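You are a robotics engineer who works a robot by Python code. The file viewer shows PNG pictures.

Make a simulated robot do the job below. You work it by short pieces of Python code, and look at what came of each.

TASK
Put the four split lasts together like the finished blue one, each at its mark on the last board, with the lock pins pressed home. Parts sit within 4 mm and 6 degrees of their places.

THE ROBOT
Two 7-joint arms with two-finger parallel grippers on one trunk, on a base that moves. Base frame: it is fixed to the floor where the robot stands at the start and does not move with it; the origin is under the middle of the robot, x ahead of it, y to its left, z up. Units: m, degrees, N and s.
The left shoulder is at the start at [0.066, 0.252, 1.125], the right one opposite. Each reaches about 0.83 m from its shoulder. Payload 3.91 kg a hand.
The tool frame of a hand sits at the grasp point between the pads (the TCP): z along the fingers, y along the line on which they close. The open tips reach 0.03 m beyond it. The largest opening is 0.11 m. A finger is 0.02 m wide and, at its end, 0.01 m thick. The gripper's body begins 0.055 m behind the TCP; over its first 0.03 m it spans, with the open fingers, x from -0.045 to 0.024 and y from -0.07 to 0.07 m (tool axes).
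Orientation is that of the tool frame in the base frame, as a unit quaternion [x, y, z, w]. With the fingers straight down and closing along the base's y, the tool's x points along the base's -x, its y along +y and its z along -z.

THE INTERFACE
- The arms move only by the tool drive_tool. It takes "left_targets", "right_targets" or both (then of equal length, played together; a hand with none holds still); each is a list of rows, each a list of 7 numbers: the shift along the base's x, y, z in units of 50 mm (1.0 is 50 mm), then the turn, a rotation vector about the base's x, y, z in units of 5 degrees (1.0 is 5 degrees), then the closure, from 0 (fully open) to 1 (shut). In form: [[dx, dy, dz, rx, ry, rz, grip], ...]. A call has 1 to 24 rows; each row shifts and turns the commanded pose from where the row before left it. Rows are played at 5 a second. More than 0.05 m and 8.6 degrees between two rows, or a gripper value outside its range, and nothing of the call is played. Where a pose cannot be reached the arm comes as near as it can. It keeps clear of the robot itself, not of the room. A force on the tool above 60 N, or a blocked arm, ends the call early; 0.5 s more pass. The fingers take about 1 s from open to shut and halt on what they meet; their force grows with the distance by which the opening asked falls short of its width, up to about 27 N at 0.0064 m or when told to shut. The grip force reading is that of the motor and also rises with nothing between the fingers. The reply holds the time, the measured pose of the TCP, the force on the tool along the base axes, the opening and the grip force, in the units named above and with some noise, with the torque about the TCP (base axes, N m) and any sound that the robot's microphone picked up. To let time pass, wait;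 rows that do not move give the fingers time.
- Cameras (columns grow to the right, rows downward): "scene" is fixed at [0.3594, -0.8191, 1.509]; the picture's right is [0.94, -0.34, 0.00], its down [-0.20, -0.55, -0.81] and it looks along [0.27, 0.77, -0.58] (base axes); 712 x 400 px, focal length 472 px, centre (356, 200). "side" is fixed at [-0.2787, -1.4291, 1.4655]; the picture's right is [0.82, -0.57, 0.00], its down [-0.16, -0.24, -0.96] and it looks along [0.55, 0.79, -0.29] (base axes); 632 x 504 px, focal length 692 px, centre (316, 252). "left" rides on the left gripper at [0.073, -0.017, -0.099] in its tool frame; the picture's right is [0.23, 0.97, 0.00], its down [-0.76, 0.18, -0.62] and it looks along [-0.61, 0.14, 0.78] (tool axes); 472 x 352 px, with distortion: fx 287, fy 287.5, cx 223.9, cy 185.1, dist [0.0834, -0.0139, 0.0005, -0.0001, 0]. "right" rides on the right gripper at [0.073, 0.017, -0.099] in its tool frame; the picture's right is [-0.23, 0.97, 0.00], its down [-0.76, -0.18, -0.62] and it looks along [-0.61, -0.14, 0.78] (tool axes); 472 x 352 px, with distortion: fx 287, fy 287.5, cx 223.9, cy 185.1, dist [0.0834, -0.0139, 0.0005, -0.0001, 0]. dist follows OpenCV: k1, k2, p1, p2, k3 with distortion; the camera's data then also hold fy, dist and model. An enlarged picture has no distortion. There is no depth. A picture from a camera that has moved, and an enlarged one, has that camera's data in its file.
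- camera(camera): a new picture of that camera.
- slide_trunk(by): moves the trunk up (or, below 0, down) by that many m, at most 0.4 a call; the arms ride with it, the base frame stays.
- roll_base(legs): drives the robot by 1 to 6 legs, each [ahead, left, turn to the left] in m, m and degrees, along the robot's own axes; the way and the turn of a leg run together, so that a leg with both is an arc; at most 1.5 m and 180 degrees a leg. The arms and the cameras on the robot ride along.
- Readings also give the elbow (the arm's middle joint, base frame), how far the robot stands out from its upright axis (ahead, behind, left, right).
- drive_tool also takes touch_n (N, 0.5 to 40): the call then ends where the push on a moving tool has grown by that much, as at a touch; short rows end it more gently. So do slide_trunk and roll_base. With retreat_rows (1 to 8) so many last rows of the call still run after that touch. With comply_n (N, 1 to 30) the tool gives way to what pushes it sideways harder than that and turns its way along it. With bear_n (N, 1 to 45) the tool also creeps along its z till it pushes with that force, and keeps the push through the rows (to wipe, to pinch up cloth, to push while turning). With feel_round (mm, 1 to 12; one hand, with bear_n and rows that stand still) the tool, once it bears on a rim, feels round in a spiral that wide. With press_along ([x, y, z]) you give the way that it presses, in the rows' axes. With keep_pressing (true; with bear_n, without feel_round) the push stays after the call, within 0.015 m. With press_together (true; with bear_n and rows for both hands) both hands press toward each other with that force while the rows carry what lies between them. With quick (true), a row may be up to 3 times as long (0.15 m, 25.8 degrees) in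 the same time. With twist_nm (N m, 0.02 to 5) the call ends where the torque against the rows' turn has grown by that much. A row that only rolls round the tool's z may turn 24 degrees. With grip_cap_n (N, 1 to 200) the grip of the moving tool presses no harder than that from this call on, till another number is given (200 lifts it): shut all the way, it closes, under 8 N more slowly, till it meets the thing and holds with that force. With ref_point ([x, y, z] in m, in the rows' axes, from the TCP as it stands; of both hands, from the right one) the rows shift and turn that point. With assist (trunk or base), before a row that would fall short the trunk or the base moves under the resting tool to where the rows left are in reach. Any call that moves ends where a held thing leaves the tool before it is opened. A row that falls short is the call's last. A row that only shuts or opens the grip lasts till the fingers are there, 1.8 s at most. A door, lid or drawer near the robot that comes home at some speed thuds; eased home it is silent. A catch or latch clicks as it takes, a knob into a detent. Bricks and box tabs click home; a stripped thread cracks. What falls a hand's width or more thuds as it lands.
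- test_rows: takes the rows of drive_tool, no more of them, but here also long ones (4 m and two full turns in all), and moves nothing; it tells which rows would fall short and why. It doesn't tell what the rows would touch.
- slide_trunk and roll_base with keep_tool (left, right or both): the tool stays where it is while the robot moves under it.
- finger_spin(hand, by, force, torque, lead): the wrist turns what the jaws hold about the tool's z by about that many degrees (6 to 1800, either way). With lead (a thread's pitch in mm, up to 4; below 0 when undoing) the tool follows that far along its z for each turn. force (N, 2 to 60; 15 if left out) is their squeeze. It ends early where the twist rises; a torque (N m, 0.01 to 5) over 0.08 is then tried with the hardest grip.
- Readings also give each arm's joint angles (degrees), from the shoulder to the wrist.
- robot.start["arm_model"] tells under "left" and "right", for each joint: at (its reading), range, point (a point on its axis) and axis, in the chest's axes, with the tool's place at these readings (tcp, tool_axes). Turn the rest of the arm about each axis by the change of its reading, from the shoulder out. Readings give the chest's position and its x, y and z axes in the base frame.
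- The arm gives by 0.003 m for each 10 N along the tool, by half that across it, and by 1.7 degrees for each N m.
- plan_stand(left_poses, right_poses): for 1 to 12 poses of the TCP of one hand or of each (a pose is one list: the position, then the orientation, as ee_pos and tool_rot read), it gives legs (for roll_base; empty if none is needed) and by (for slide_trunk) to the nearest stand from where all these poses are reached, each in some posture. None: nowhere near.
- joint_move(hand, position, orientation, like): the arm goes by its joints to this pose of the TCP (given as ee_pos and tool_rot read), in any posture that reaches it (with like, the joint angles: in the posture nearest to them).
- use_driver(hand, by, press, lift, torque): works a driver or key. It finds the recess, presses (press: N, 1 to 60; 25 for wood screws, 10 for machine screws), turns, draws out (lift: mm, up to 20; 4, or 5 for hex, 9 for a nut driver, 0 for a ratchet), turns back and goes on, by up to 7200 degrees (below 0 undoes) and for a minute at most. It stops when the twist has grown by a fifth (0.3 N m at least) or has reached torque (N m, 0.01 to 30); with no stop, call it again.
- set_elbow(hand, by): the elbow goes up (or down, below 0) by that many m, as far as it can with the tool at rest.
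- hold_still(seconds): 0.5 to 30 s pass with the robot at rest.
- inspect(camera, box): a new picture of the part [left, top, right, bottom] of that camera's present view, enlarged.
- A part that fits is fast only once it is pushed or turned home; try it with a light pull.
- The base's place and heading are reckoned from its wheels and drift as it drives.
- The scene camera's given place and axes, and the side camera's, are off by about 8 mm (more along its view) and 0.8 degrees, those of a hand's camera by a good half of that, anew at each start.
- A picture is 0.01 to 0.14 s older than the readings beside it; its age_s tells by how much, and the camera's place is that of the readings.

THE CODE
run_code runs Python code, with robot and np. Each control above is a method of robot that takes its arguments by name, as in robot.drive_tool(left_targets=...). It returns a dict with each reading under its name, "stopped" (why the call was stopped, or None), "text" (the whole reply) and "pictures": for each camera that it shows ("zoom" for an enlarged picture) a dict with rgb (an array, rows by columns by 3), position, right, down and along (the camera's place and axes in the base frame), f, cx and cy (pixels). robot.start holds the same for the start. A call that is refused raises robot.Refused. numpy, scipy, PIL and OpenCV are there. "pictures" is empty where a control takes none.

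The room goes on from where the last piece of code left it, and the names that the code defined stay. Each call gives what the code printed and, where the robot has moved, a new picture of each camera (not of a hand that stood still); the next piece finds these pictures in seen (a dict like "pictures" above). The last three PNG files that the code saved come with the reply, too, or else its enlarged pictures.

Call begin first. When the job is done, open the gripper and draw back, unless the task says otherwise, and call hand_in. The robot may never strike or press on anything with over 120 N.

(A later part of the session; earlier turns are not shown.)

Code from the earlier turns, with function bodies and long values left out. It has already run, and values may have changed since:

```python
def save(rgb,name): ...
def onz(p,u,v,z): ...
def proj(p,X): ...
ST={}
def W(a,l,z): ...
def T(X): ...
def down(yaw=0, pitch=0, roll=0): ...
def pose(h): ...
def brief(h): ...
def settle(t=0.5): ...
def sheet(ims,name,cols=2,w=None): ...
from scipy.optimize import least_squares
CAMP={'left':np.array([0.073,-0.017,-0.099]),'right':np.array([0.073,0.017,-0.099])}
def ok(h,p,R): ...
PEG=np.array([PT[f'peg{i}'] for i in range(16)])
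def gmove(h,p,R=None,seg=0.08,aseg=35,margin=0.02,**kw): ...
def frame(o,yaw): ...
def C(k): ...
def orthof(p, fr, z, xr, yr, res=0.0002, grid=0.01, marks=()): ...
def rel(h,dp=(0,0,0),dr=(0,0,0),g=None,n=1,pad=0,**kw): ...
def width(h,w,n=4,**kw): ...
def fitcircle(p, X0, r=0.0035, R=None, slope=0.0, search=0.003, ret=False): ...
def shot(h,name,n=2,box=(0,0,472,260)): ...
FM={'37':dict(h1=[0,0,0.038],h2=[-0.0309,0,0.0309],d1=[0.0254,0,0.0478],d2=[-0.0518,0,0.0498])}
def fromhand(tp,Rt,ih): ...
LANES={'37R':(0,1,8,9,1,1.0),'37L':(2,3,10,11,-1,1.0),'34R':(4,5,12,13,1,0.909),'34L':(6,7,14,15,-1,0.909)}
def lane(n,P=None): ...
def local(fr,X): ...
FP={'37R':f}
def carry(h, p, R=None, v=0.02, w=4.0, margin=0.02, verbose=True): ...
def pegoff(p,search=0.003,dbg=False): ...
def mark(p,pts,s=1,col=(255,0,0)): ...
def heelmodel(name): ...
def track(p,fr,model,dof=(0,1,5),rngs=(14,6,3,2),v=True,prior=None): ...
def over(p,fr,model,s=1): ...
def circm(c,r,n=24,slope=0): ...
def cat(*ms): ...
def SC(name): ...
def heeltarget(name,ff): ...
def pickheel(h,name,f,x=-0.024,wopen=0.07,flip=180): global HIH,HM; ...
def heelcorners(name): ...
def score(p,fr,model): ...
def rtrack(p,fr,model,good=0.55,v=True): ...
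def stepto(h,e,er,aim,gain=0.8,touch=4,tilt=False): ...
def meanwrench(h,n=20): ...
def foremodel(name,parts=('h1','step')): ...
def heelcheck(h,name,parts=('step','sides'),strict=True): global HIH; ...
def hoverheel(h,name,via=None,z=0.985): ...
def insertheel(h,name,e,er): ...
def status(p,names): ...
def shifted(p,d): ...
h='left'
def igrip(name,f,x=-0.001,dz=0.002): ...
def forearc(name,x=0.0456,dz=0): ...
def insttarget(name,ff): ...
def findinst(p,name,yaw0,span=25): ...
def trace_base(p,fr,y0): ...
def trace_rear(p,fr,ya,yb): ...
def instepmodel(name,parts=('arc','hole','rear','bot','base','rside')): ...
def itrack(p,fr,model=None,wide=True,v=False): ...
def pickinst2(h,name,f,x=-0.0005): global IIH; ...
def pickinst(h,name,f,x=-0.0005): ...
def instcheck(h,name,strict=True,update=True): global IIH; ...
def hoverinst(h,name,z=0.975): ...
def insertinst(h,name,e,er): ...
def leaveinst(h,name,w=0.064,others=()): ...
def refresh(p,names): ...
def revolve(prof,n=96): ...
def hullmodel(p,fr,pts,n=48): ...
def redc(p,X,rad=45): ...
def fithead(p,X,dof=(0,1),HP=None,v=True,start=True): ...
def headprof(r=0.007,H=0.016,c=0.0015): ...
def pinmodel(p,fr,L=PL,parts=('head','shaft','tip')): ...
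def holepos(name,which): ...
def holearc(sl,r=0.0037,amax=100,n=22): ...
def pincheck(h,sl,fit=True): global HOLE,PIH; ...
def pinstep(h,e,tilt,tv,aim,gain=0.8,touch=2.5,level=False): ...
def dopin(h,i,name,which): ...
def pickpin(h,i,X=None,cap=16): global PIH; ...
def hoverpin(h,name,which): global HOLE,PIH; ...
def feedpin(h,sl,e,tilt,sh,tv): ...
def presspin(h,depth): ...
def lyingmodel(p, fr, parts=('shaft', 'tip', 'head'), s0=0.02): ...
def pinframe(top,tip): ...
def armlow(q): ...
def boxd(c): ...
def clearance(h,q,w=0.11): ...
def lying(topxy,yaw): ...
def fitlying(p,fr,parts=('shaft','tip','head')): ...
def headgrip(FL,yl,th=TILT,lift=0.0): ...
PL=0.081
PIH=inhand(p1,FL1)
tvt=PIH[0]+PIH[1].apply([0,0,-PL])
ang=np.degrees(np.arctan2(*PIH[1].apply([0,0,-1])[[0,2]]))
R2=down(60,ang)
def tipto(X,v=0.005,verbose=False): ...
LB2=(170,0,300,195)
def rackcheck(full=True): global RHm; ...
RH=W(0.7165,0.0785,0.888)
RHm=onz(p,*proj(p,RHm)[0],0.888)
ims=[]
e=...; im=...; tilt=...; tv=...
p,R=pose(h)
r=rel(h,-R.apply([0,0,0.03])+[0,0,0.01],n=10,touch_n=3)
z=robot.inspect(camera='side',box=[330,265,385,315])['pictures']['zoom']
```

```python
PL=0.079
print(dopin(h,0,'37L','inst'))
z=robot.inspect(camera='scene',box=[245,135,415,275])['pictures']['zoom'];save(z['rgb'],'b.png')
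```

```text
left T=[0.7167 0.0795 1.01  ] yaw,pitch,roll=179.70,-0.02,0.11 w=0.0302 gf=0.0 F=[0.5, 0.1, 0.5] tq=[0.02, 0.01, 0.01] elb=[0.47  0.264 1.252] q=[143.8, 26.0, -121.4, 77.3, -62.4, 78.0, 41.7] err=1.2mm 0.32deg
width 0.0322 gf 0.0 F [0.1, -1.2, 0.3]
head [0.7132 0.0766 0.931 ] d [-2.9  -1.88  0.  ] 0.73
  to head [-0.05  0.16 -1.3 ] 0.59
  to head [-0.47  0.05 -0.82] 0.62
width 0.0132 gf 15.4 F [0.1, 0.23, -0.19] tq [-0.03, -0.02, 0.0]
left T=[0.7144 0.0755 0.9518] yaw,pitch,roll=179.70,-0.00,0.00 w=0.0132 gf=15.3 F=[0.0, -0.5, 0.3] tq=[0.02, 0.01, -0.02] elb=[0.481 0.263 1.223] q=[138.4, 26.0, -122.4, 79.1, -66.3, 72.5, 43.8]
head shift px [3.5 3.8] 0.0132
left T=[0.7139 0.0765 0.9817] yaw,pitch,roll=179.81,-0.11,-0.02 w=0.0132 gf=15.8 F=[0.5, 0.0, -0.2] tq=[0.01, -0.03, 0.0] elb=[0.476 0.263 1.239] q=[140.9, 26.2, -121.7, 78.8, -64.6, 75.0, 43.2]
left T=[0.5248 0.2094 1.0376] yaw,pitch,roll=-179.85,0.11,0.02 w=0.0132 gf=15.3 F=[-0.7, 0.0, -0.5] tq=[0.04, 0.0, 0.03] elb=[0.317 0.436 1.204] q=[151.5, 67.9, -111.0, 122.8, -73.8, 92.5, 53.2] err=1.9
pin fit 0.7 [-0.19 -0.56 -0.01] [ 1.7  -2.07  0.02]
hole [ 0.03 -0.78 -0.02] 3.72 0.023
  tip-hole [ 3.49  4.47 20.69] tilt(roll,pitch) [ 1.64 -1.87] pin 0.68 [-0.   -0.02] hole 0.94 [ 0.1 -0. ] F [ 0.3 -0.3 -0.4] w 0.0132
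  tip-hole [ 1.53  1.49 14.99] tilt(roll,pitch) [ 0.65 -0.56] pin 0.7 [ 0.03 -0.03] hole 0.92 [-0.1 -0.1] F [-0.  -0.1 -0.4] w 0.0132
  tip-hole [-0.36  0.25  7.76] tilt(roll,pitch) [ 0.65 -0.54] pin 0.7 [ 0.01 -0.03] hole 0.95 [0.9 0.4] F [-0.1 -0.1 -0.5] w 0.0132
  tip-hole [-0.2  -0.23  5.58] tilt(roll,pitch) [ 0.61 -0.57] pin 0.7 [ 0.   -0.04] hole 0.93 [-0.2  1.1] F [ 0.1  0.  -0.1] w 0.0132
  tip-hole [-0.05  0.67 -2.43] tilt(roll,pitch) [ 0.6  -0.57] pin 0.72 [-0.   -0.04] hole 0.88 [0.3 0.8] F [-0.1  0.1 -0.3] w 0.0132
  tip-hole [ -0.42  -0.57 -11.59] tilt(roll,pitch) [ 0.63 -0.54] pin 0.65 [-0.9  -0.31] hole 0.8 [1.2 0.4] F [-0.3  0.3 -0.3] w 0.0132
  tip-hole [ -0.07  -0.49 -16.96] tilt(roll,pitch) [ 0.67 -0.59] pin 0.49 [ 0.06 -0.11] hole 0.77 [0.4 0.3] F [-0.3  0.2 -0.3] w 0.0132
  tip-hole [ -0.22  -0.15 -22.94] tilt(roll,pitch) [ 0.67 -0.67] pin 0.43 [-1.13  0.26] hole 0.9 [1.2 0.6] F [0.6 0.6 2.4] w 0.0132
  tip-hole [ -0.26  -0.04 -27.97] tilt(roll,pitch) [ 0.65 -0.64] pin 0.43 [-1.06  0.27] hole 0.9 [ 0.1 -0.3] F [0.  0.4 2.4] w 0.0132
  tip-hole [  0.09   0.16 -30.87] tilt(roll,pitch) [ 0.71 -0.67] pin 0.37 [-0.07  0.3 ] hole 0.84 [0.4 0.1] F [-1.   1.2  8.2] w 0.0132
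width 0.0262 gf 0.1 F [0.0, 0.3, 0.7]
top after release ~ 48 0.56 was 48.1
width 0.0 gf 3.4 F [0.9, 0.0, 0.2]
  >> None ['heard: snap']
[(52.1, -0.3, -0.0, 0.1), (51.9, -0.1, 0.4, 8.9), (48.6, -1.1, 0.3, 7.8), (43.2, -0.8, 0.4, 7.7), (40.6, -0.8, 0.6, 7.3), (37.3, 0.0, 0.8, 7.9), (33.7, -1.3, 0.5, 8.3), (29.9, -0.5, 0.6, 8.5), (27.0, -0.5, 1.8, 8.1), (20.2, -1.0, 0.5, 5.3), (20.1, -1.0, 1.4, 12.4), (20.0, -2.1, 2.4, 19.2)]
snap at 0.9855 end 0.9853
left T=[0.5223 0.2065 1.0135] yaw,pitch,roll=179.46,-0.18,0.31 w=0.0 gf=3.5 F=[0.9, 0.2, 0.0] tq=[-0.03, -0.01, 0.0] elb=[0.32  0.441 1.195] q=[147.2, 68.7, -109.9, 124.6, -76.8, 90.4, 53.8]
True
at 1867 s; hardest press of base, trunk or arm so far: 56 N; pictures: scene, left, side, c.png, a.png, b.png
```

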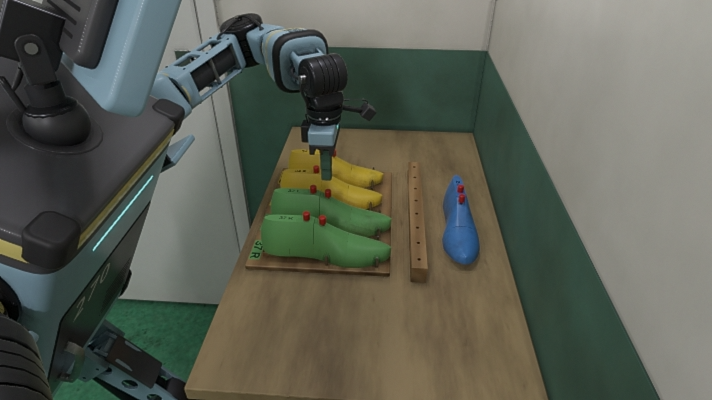

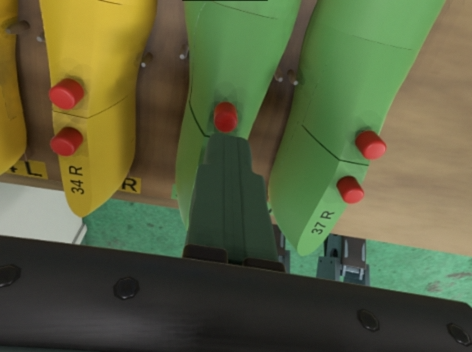

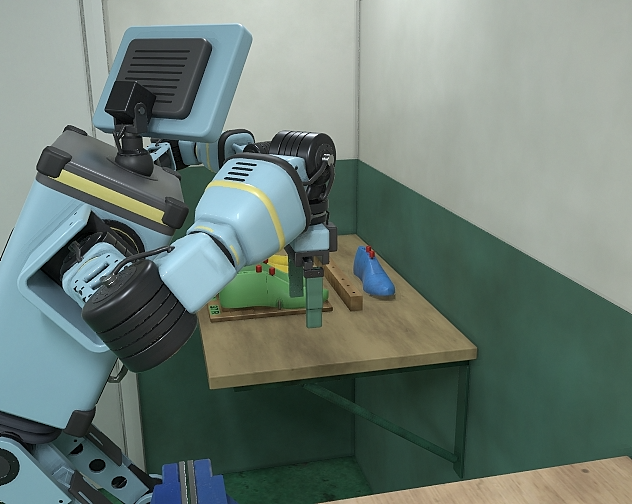

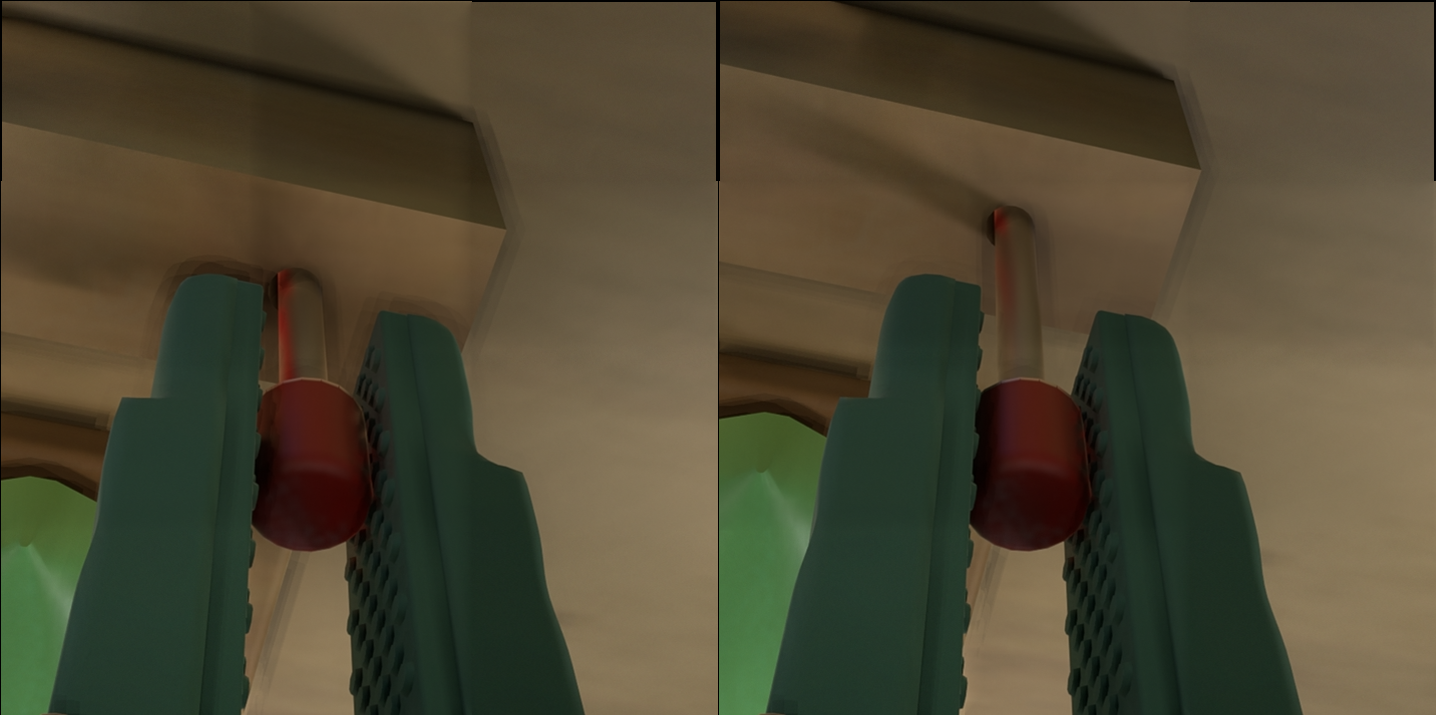

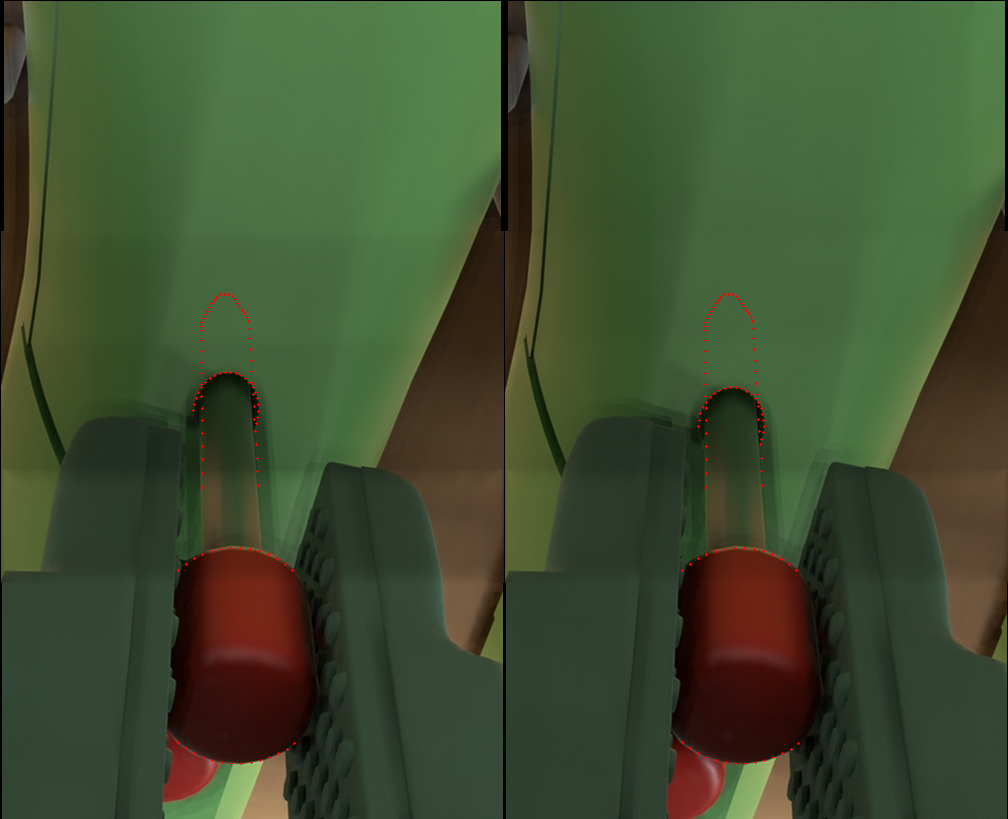

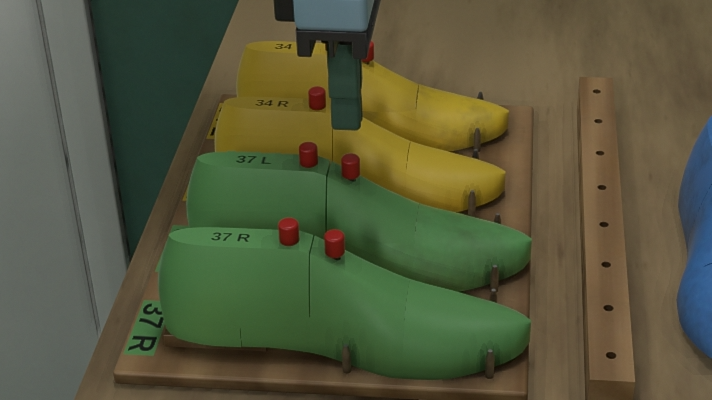

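```python
p,R=pose(h);gmove(h,np.r_[p[:2],1.02],down(180));width(h,0.11,grip_cap_n=200)
FIN={}
def finalfit(p,n):
    D=pegoff(p);idx=list(D);print(n,'pegs',{k:v.tolist() for k,v in D.items()})
    # camera offset (x,y,z) from the pegs
    obs=np.array([proj(p,PEG[i]+W(*D[i]/1000,0))[0] for i in idx])
    s=least_squares(lambda x:np.r_[(proj(p,PEG[idx]+W(*x/1000))-obs).ravel()/0.4,x[2]/1.0],np.zeros(3),loss='soft_l1');o=W(*s.x/1000);q=shifted(p,-o);print('   cam off',s.x.round(2))
    L=lane(n);m=instepmodel(n,('arc','rear'));g=track(q,insttarget(n,FP[n]),m,(0,),rngs=(6,3),v=False);out={'arcx':round(float(1000*local(insttarget(n,L),g[0])[0]),2)}
    pts=[g[0]+g[1].apply(m[0])]
    for w,dz in(('heel',0.016),('inst',0.0205)):
        X=holepos(n,w)[0]+[0,0,dz];fr,sc,mm=fithead(q,X,v=False);nom=[FM[n[:2]]['h2'][0] if w=='heel' else 0,0]
        out[w]=((local(L,fr[0])[:2]-nom)*1000).round(2).tolist()+[round(sc,2)];pts.append(fr[0]+fr[1].apply(mm[0]))
    print('  ',out);FIN[n]=(q,out);return mark(q,np.vstack(pts))
ims=[]
for n in('34L','34R','37L','37R'):
    l=T(FP[n][0])[1];gmove(h,W(0.585,l-0.01,1.02),down(180),step=0.03)
    ims.append(finalfit(shot(h,'f'+n),n))
sheet(ims,'a.png')
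```

```text
left T=[0.5234 0.2063 1.0211] yaw,pitch,roll=-179.85,0.32,0.18 w=0.0 gf=4.1 F=[-0.7, 0.0, -1.0] tq=[-0.02, -0.01, 0.0] elb=[0.321 0.438 1.197] q=[147.7, 68.3, -109.4, 124.1, -75.8, 91.5, 54.4] err=1.5mm 0.39deg
width 0.1095 gf 0.2 F [-1.1, 0.0, -0.3]
left T=[0.5865 0.3865 1.0196] yaw,pitch,roll=-179.96,-0.07,0.34 w=0.1095 gf=0.0 F=[-0.4, -0.2, 0.2] tq=[-0.01, 0.02, -0.03] elb=[0.287 0.456 1.171] q=[144.5, 75.8, -109.1, 94.8, -82.7, 96.5, 18.6] err=1.7mm 0.35deg
34L pegs {5: [0.62, -0.28], 6: [0.42, -0.53], 7: [0.48, -0.74], 11: [0.38, 0.35], 12: [0.45, 0.1], 13: [0.37, -0.27], 14: [0.35, -0.4], 15: [0.15, -0.63]}
   cam off [ 0.1  -0.56 -0.94]
   {'arcx': 0.55, 'heel': [0.96, -0.35, 0.52], 'inst': [1.46, -0.43, 0.48]}
left T=[0.5852 0.2907 1.0189] yaw,pitch,roll=-179.96,0.04,-0.22 w=0.1095 gf=0.1 F=[0.0, 0.0, -0.2] tq=[0.03, 0.02, -0.01] elb=[0.316 0.441 1.18 ] q=[142.8, 70.0, -107.1, 105.8, -80.1, 94.2, 35.1] err=1.3mm 0.23deg
34R pegs {3: [-0.4, -0.42], 4: [-0.54, -0.36], 5: [-0.6, -0.25], 6: [-0.77, -0.13], 7: [-0.72, 0.2], 9: [0.1, -0.28], 10: [0.01, -0.32], 11: [-0.08, -0.39], 12: [-0.15, -0.38], 13: [-0.18, -0.3], 14: [-0.15, -0.18]}
   cam off [-0.08 -0.24  0.52]
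   {'arcx': -0.54, 'heel': [0.68, 0.09, 0.59], 'inst': [1.26, -0.34, 0.59]}
left T=[0.5833 0.196  1.0212] yaw,pitch,roll=-179.85,-0.11,-0.02 w=0.1095 gf=0.1 F=[0.3, -0.1, 0.1] tq=[-0.02, 0.0, -0.01] elb=[0.364 0.412 1.2  ] q=[144.6, 59.8, -107.6, 111.7, -75.9, 90.4, 50.1] err=2.8mm 0.19deg
37L pegs {1: [-0.14, -0.51], 2: [-0.4, -0.49], 3: [-0.26, -0.63], 4: [-0.37, -0.44], 5: [-0.45, -0.24], 8: [0.04, -0.6], 9: [0.1, -0.67], 10: [0.0, -0.59], 12: [-0.13, -0.5]}
   cam off [-0.01 -0.53  0.4 ]
   {'arcx': -1.76, 'heel': [-0.72, 1.05, 0.51], 'inst': [-0.42, 0.34, 0.62]}
left T=[0.5856 0.1011 1.0181] yaw,pitch,roll=-179.85,-0.11,-0.02 w=0.1095 gf=0.1 F=[0.1, -0.5, -0.4] tq=[0.0, -0.04, -0.02] elb=[0.419 0.358 1.228] q=[143.4, 46.1, -107.5, 111.9, -73.3, 85.0, 62.7] err=2.2mm 0.19deg
37R pegs {0: [1.37, 0.64], 1: [1.09, 0.44], 2: [0.82, 0.6], 8: [1.13, 0.2]}
   cam off [1.16 0.44 0.24]
   {'arcx': -0.4, 'heel': [-0.11, -0.16, 0.5], 'inst': [0.03, -0.64, 0.59]}
at 1880 s; hardest press of base, trunk or arm so far: 56 N; pictures: scene, left, side, a.png
```

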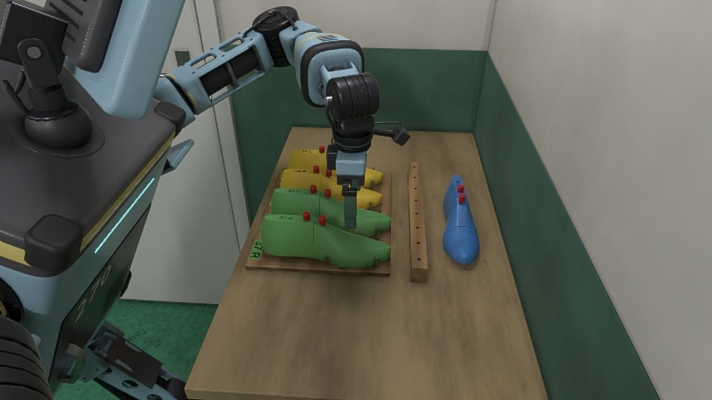

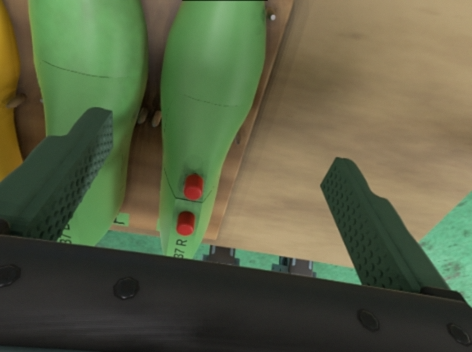

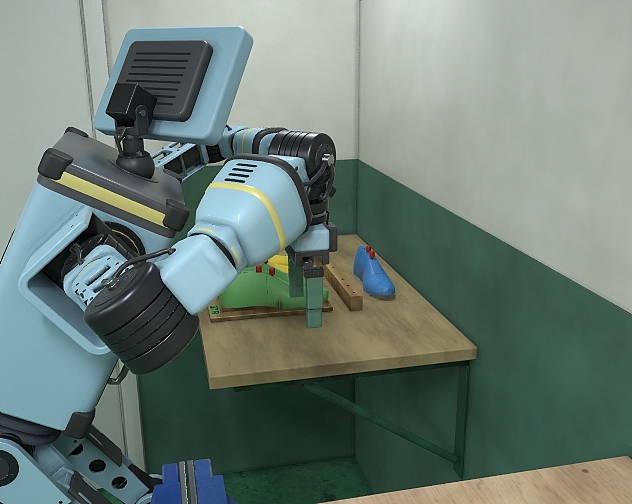

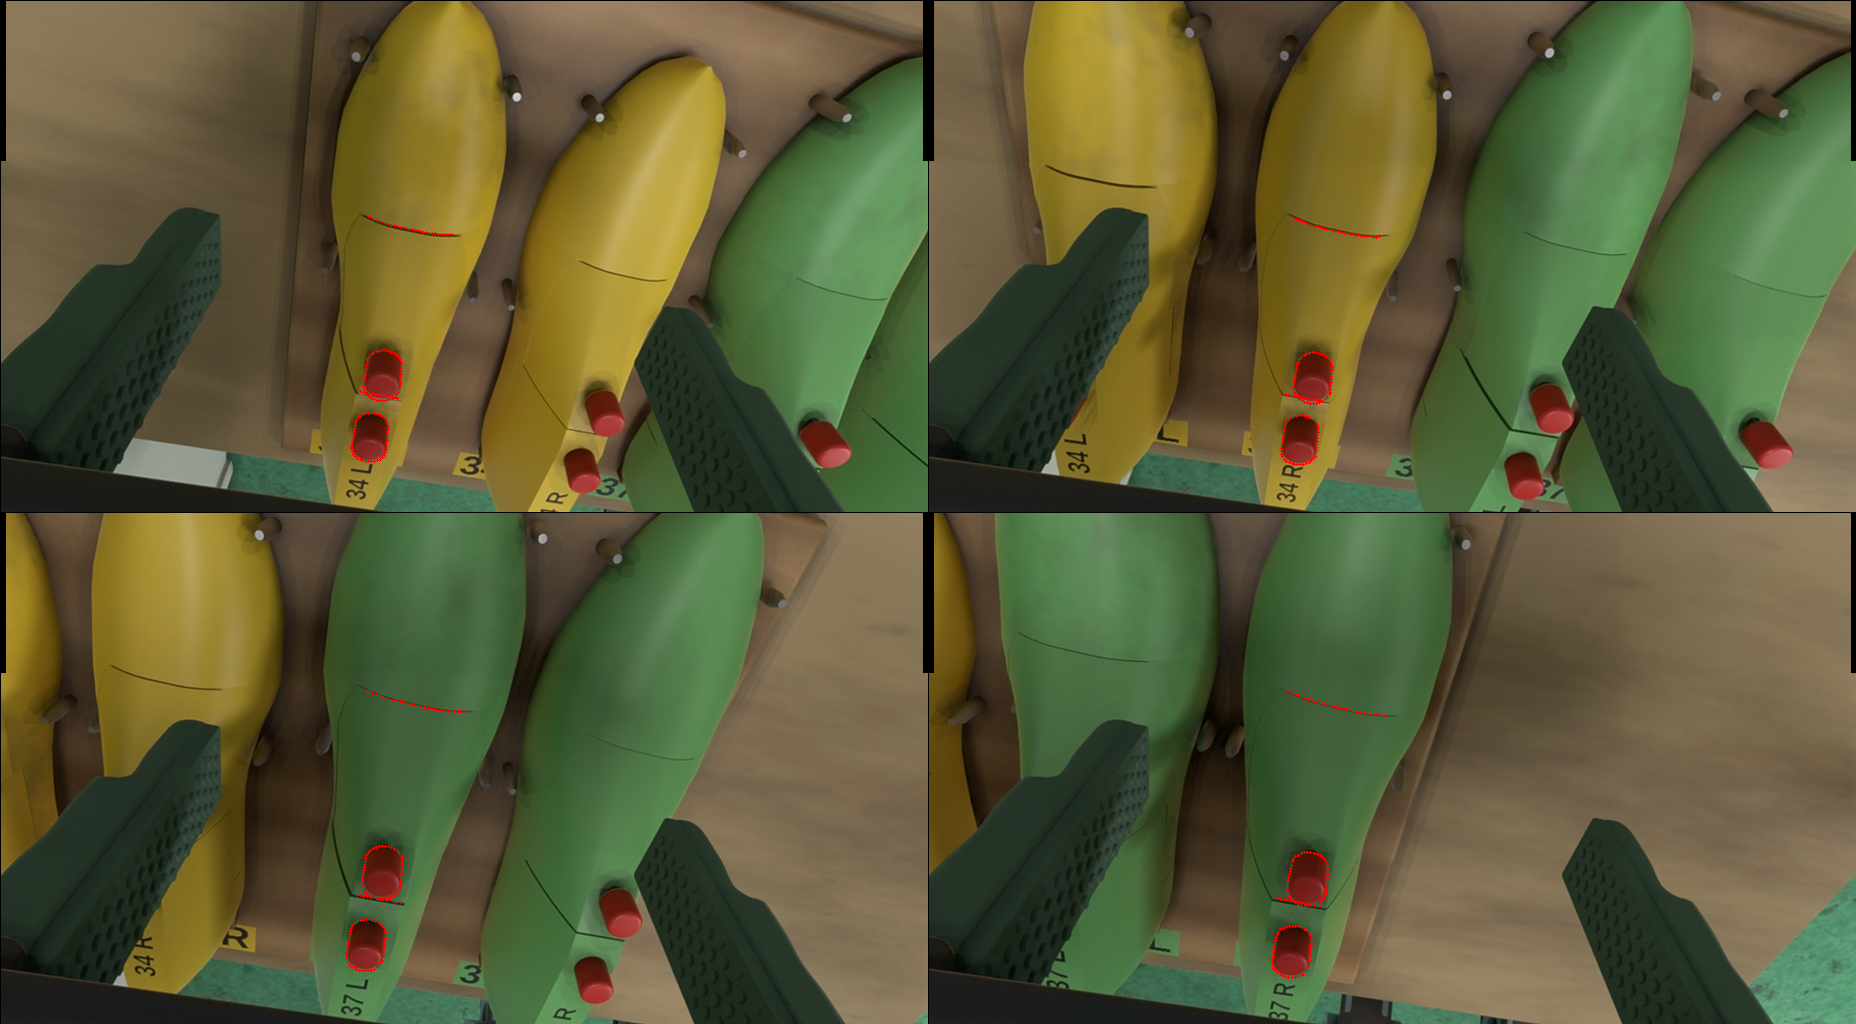

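```python
print(LANES,T(PEG).round(4).tolist())
PV={}
def overpoint(X,name,pitch=-20,z=1.115):
    R=down(180,pitch);c=R.apply(CAMP[h]);gmove(h,np.r_[X[:2],z]-c,R,step=0.03,aseg=20)
    p=robot.camera(camera=h)['pictures'][h];settle(0.5)
    Rr=pose(h)[1];u=proj(p,X)[0];b=[int(max(0,u[0]-50)),int(max(0,u[1]-45)),int(u[0]+50),int(u[1]+45)]
    return shot(h,name,n=4,box=b)
for i in(0,1,9,8,10,11,3,2): PV[i]=overpoint(PEG[i],f'pv{i}')
ims=[]
for i in(0,1,8,9,2,3,10,11):
    p=PV[i];X,r_,e_=fitcircle(p,PEG[i],0.0015,search=0.002,ret=True);print(i,(T(X-PEG[i])*1000).round(2),r_,e_,(T(p['position']-X)*1000).round(1))
    ims.append(orthof(p,frame(X,0),-0.01,(-0.015,0.015),(-0.012,0.012),res=0.00007,grid=0.005))
sheet(ims,'a.png',cols=4)
```

```text
{'37R': (0, 1, 8, 9, 1, 1.0), '37L': (2, 3, 10, 11, -1, 1.0), '34R': (4, 5, 12, 13, 1, 0.909), '34L': (6, 7, 14, 15, -1, 0.909)} [[0.5348, 0.0779, 0.8863], [0.5349, 0.1538, 0.8858], [0.535, 0.1661, 0.8855], [0.535, 0.2421, 0.8856], [0.5226, 0.2693, 0.8844], [0.5227, 0.3392, 0.8844], [0.5227, 0.3581, 0.8842], [0.5226, 0.428, 0.8842], [0.6345, 0.0801, 0.8859], [0.6345, 0.1461, 0.886], [0.6346, 0.174, 0.8858], [0.6347, 0.2399, 0.8856], [0.6133, 0.2711, 0.8845], [0.6133, 0.3319, 0.8844], [0.6134, 0.3652, 0.8844], [0.6135, 0.4261, 0.8843]]
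left T=[0.5001 0.0608 0.9984] yaw,pitch,roll=179.96,-19.99,0.16 w=0.1095 gf=0.1 F=[-0.4, -0.4, -0.1] tq=[0.0, -0.02, -0.03] elb=[0.409 0.363 1.235] q=[145.8, 47.2, -107.2, 142.2, -95.6, 78.6, 94.9] err=1.4mm 0.18deg
  >> None ['left hand out of reach, approached as far as the arm can: row 3 (row 3: joint 4 at its end (1 is at the shoulder); short by 0.018 m and 0.0 degrees)']
left T=[0.5021 0.12   0.9966] yaw,pitch,roll=179.80,-19.94,-0.09 w=0.1095 gf=0.1 F=[-0.1, -0.8, -0.2] tq=[0.01, 0.02, -0.05] elb=[0.352 0.414 1.21 ] q=[146.1, 60.6, -110.1, 143.9, -97.5, 79.4, 83.1] err=16.9mm 0.20deg
left T=[0.5021 0.12   0.9966] yaw,pitch,roll=179.80,-19.94,-0.09 w=0.1095 gf=0.1 F=[-0.1, -0.8, -0.2] tq=[0.01, 0.02, -0.05] elb=[0.352 0.414 1.21 ] q=[146.1, 60.6, -110.1, 143.9, -97.5, 79.4, 83.1]
Traceback (most recent call last):
  File "code171", line 9, in <module>
    for i in(0,1,9,8,10,11,3,2): PV[i]=overpoint(PEG[i],f'pv{i}')
                                       ~~~~~~~~~^^^^^^^^^^^^^^^^^
  File "code171", line 5, in overpoint
    R=down(180,pitch);c=R.apply(CAMP[h]);gmove(h,np.r_[X[:2],z]-c,R,step=0.03,aseg=20)
                                         ~~~~~^^^^^^^^^^^^^^^^^^^^^^^^^^^^^^^^^^^^^^^^
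  File "code28", line 56, in gmove
    if np.linalg.norm(pose(h)[0]-pi)>0.012: print(brief(h));raise RuntimeError('short')
                                                            ^^^^^^^^^^^^^^^^^^^^^^^^^^^
RuntimeError: short
at 1884 s; hardest press of base, trunk or arm so far: 56 N; pictures: scene, left, side, 4573_zoom.png, 4574_zoom.png
```

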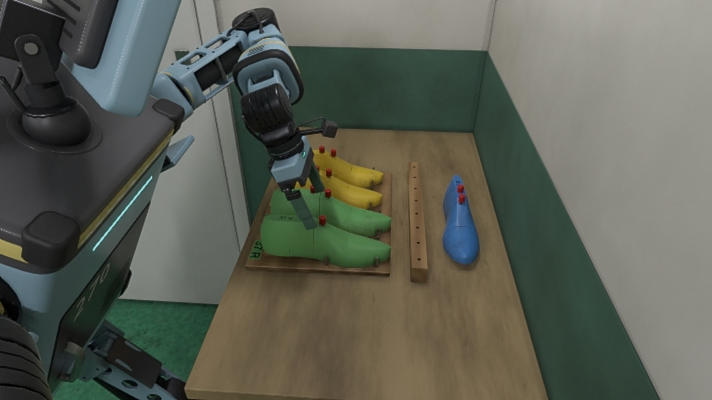

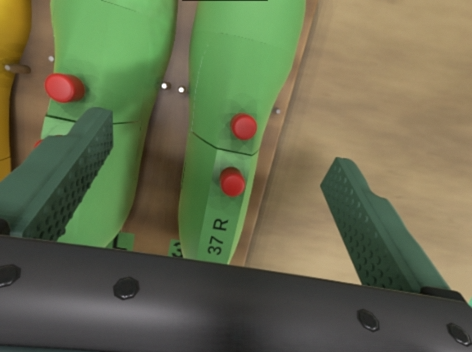

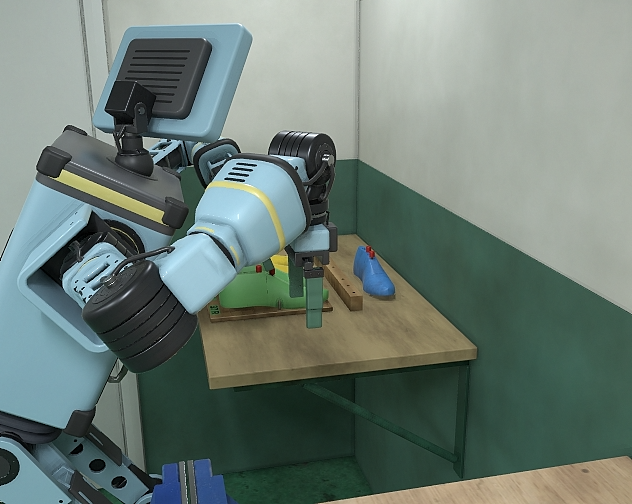

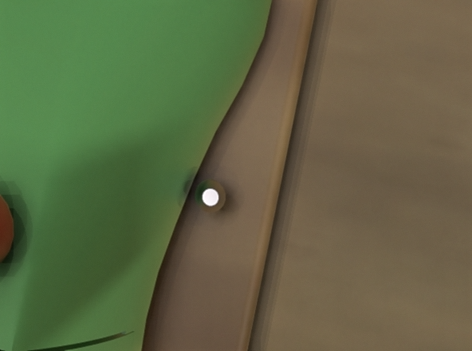

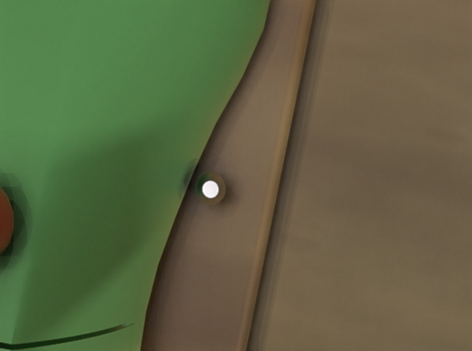

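```python
r=rel(h,W(0.03,0,0.03),n=6,touch_n=5);print(brief(h))
def overpoint(X,name,pitch=-8,z=1.14,da=0.012):
    R=down(180,pitch);c=R.apply(CAMP[h]);tg=np.r_[X[:2],z]-c+W(da,0,0);assert ok(h,tg,R) and tg[2]>1.02
    gmove(h,tg,R,step=0.03,aseg=20);settle(0.5)
    p=robot.camera(camera=h)['pictures'][h];u=proj(p,X)[0];b=[int(max(0,u[0]-50)),int(max(0,u[1]-40)),int(u[0]+50),int(max(0,u[1]-40))+80]
    return shot(h,name,n=4,box=b)
for i in(9,8,10,11): PV[i]=overpoint(PEG[i],f'pv{i}',pitch=-20,z=1.145,da=0)
for i in(3,2,1): PV[i]=overpoint(PEG[i],f'pv{i}',pitch=-8,z=1.14,da=0.025)
ims=[]
for i in(0,1,8,9,2,3,10,11):
    p=PV[i];X,r_,e_=fitcircle(p,PEG[i],0.0015,search=0.002,ret=True);print(i,(T(X-PEG[i])*1000).round(2),r_,e_,(T(p['position']-X)*1000).round(1))
    ims.append(orthof(p,frame(X,0),-0.0,(-0.015,0.015),(-0.012,0.012),res=0.00007,grid=0.005))
sheet(ims,'a.png',cols=4)
```

```text
left T=[0.5319 0.1201 1.0282] yaw,pitch,roll=179.90,-19.93,-0.19 w=0.1095 gf=0.1 F=[0.2, -0.2, -0.6] tq=[0.01, 0.01, 0.01] elb=[0.361 0.407 1.223] q=[147.8, 58.5, -106.9, 136.8, -92.0, 80.9, 77.7]
left T=[0.6003 0.1282 1.0271] yaw,pitch,roll=179.78,-19.81,-0.19 w=0.1095 gf=0.0 F=[0.0, -0.5, 0.1] tq=[0.02, 0.02, 0.01] elb=[0.384 0.394 1.219] q=[144.7, 54.7, -107.7, 123.0, -92.8, 78.2, 67.9] err=1.0mm 0.30deg
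left T=[0.5991 0.0636 1.0273] yaw,pitch,roll=-179.94,-19.97,0.07 w=0.1095 gf=0.0 F=[-0.1, 0.4, 0.6] tq=[-0.02, -0.01, 0.01] elb=[0.42  0.348 1.235] q=[144.2, 44.0, -106.2, 121.7, -91.9, 77.5, 77.4] err=0.9mm 0.08deg
left T=[0.6001 0.1586 1.0273] yaw,pitch,roll=-179.92,-20.00,0.18 w=0.1095 gf=0.1 F=[0.1, 0.5, -0.1] tq=[0.0, 0.01, 0.01] elb=[0.362 0.414 1.209] q=[144.5, 59.7, -107.7, 123.0, -93.1, 78.3, 63.1] err=1.6mm 0.17deg
left T=[0.6    0.2229 1.0282] yaw,pitch,roll=179.92,-19.95,-0.07 w=0.1095 gf=0.0 F=[-1.1, 0.4, -0.2] tq=[0.01, 0.03, -0.02] elb=[0.321 0.442 1.19 ] q=[147.3, 69.0, -109.4, 121.1, -92.4, 79.5, 51.7] err=1.2mm 0.10deg
left T=[0.5021 0.225  1.0311] yaw,pitch,roll=-179.99,-7.98,0.18 w=0.1095 gf=0.0 F=[0.0, -1.4, -1.0] tq=[0.01, 0.01, -0.07] elb=[0.276 0.456 1.175] q=[149.9, 77.1, -106.6, 132.1, -81.1, 91.7, 54.5] err=0.9mm 0.18deg
left T=[0.5017 0.1493 1.0328] yaw,pitch,roll=-180.00,-7.85,0.09 w=0.1095 gf=0.2 F=[0.4, 0.4, -0.5] tq=[0.01, -0.03, -0.03] elb=[0.336 0.427 1.214] q=[149.0, 63.6, -105.9, 134.2, -78.7, 86.8, 69.0] err=1.0mm 0.18deg
left T=[0.5008 0.1354 1.032 ] yaw,pitch,roll=-179.89,-8.19,0.03 w=0.1095 gf=0.0 F=[-0.4, 0.5, 0.2] tq=[0.01, 0.0, 0.02] elb=[0.351 0.419 1.22 ] q=[148.4, 61.4, -105.3, 134.8, -79.0, 85.9, 71.6] err=1.5mm 0.22deg
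0 [ 0.4  -0.24  0.  ] 1.55 0.001 [  5.4   2.6 229.9]
1 [-0.54  0.28  0.  ] 1.54 0.016 [ 29.4   0.8 252.7]
8 [0.28 0.46 0.  ] 1.55 0.0 [  4.8   2.1 258.6]
9 [-0.03 -0.08  0.  ] 1.55 0.002 [  5.7   0.4 258.4]
2 [0.   0.85 0.  ] 1.55 0.005 [ 30.7   1.4 253.7]
3 [ 0.64 -0.04  0.  ] 1.54 0.006 [ 31.    1.6 251.6]
10 [-0.71  1.12  0.  ] 1.55 0.003 [  6.6   1.  258.9]
11 [-0.21  0.64  0.  ] 1.55 0.001 [  5.5  -0.1 259.2]
at 1902 s; hardest press of base, trunk or arm so far: 56 N; pictures: scene, left, side, a.png
```

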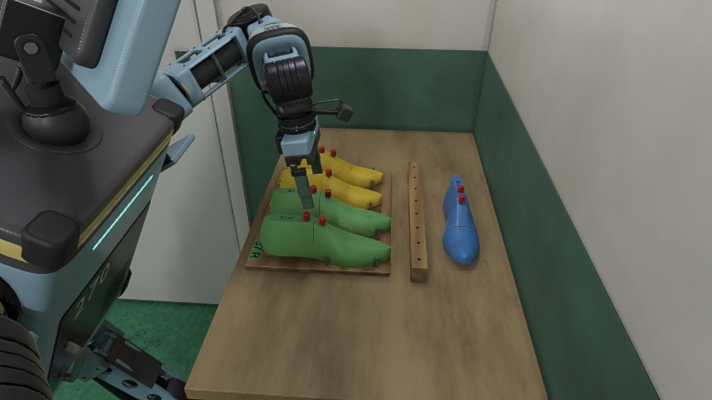

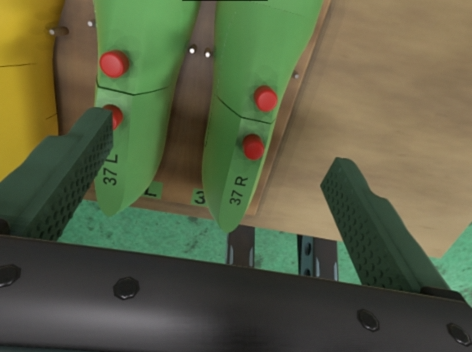

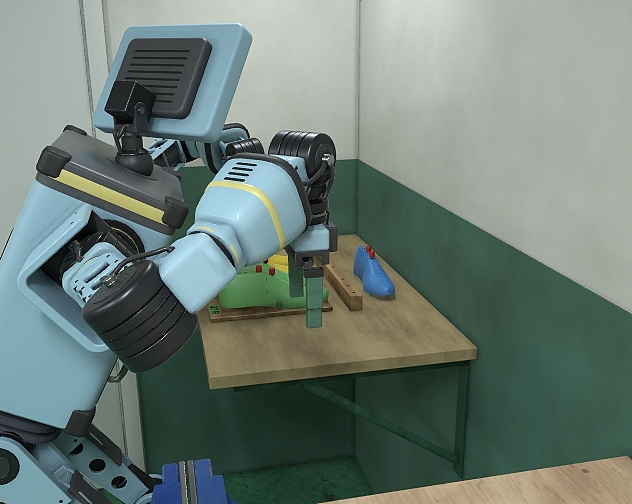

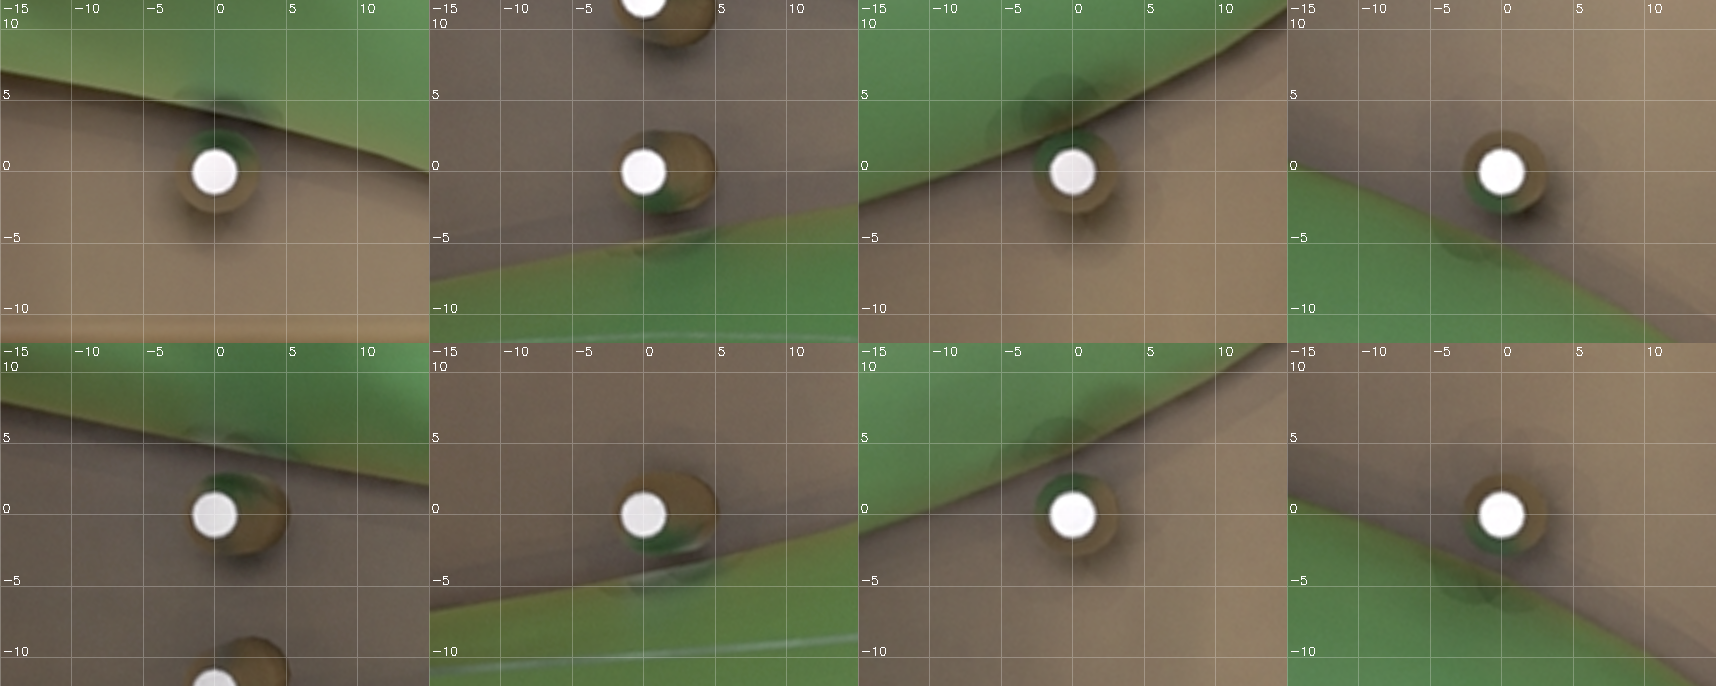

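```python
for i in(4,5,6,7): PV[i]=overpoint(PEG[i],f'pv{i}',pitch=-8,z=1.14,da=0.025)
for i in(15,14,13,12): PV[i]=overpoint(PEG[i],f'pv{i}',pitch=-20,z=1.145,da=0)
ims=[]
for i in(4,5,12,13,6,7,14,15):
    p=PV[i];X,r_,e_=fitcircle(p,PEG[i],0.0015,search=0.002,ret=True);print(i,(T(X-PEG[i])*1000).round(2),r_,e_,(T(p['position']-X)*1000).round(1))
    ims.append(orthof(p,frame(X,0),-0.0,(-0.015,0.015),(-0.012,0.012),res=0.00007,grid=0.005))
sheet(ims,'a.png',cols=4)
gmove(h,W(0.60,0.15,1.08),down(180));gmove(h,W(0.58,-0.08,1.12),down(180))
z=robot.inspect(camera='scene',box=[240,135,490,285])['pictures']['zoom'];save(z['rgb'],'b.png')
```

```text
left T=[0.4899 0.2524 1.032 ] yaw,pitch,roll=179.75,-7.78,-0.27 w=0.1095 gf=0.0 F=[-0.3, 0.0, 0.3] tq=[0.01, -0.02, 0.0] elb=[0.248 0.467 1.159] q=[148.0, 83.0, -103.4, 132.7, -81.9, 95.1, 49.6] err=0.8mm 0.40deg
left T=[0.4893 0.3229 1.0335] yaw,pitch,roll=179.98,-7.92,-0.16 w=0.1095 gf=0.1 F=[0.4, -0.7, 0.2] tq=[-0.05, 0.03, -0.02] elb=[0.208 0.472 1.133] q=[146.6, 91.2, -100.9, 125.9, -84.3, 98.9, 35.1] err=1.9mm 0.18deg
left T=[0.4883 0.3411 1.0311] yaw,pitch,roll=-179.69,-7.76,-0.34 w=0.1095 gf=0.1 F=[0.0, -0.7, 0.4] tq=[0.03, 0.01, 0.01] elb=[0.2   0.474 1.132] q=[145.9, 93.0, -100.4, 124.2, -85.3, 99.3, 32.1] err=1.1mm 0.54deg
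left T=[0.4894 0.4138 1.0333] yaw,pitch,roll=179.90,-7.87,0.19 w=0.1095 gf=0.1 F=[0.6, -0.6, 0.9] tq=[-0.02, -0.01, 0.01] elb=[0.176 0.474 1.118] q=[143.9, 97.2, -97.4, 113.7, -87.4, 101.1, 16.9] err=3.3mm 0.27deg
left T=[0.5822 0.4083 1.0256] yaw,pitch,roll=-179.89,-19.52,-0.43 w=0.1095 gf=0.1 F=[0.7, 0.5, 0.0] tq=[-0.01, 0.0, 0.0] elb=[0.222 0.471 1.138] q=[138.1, 88.3, -98.3, 106.0, -92.4, 83.3, 18.0] err=3.8mm 0.68deg
left T=[0.5784 0.3485 1.0281] yaw,pitch,roll=-179.81,-19.72,0.02 w=0.1095 gf=0.2 F=[-0.1, -0.3, 0.0] tq=[-0.01, 0.01, -0.02] elb=[0.238 0.47  1.142] q=[136.5, 86.0, -96.3, 114.7, -93.0, 83.7, 29.1] err=1.1mm 0.34deg
left T=[0.5755 0.3139 1.027 ] yaw,pitch,roll=179.78,-20.43,-0.07 w=0.1095 gf=0.1 F=[0.3, -0.2, 0.5] tq=[0.02, 0.01, -0.03] elb=[0.248 0.468 1.146] q=[135.5, 83.9, -95.4, 119.2, -93.9, 83.4, 35.3] err=3.2mm 0.48deg
left T=[0.5793 0.2529 1.0263] yaw,pitch,roll=-179.84,-20.31,0.02 w=0.1095 gf=0.0 F=[0.7, -0.5, 0.1] tq=[-0.01, -0.03, 0.0] elb=[0.287 0.458 1.16 ] q=[133.2, 76.9, -94.8, 123.7, -95.8, 83.3, 47.5] err=1.5mm 0.35deg
4 [-0.34  0.28  0.  ] 1.54 0.005 [ 30.9   1.7 252.5]
5 [-0.25 -0.52  0.  ] 1.55 0.002 [ 31.    3.3 255.4]
12 [-0.8  -0.92  0.  ] 1.55 0.003 [  6.9   1.7 259. ]
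13 [-0.67  0.47  0.  ] 1.56 0.009 [  2.7   0.8 260. ]
6 [ 0.16 -1.55  0.  ] 1.55 0.003 [ 30.1   1.2 252.6]
7 [ 0.67 -0.45  0.  ] 1.55 0.0 [ 29.5   4.9 255.7]
14 [-0.35 -0.09  0.  ] 1.57 0.02 [  5.6   2.8 261. ]
15 [-0.62 -0.57  0.  ] 1.56 0.01 [  9.7   0.3 259.1]
left T=[0.6011 0.1509 1.0822] yaw,pitch,roll=179.57,0.34,0.07 w=0.1095 gf=0.1 F=[-0.6, -0.4, 0.6] tq=[-0.01, -0.01, 0.0] elb=[0.404 0.379 1.206] q=[137.9, 51.1, -90.8, 104.3, -73.7, 101.3, 54.4] err=2.6mm 0.55deg
left T=[ 0.5784 -0.0799  1.1208] yaw,pitch,roll=-179.96,-0.25,0.07 w=0.1095 gf=0.0 F=[-0.2, 0.2, 0.3] tq=[0.0, 0.01, 0.01] elb=[0.485 0.209 1.258] q=[142.1, 17.4, -88.4, 92.8, -66.6, 97.4, 77.4] err=1.8mm 0.26deg
at 1925 s; hardest press of base, trunk or arm so far: 56 N; pictures: scene, left, side, a.png, b.png
```

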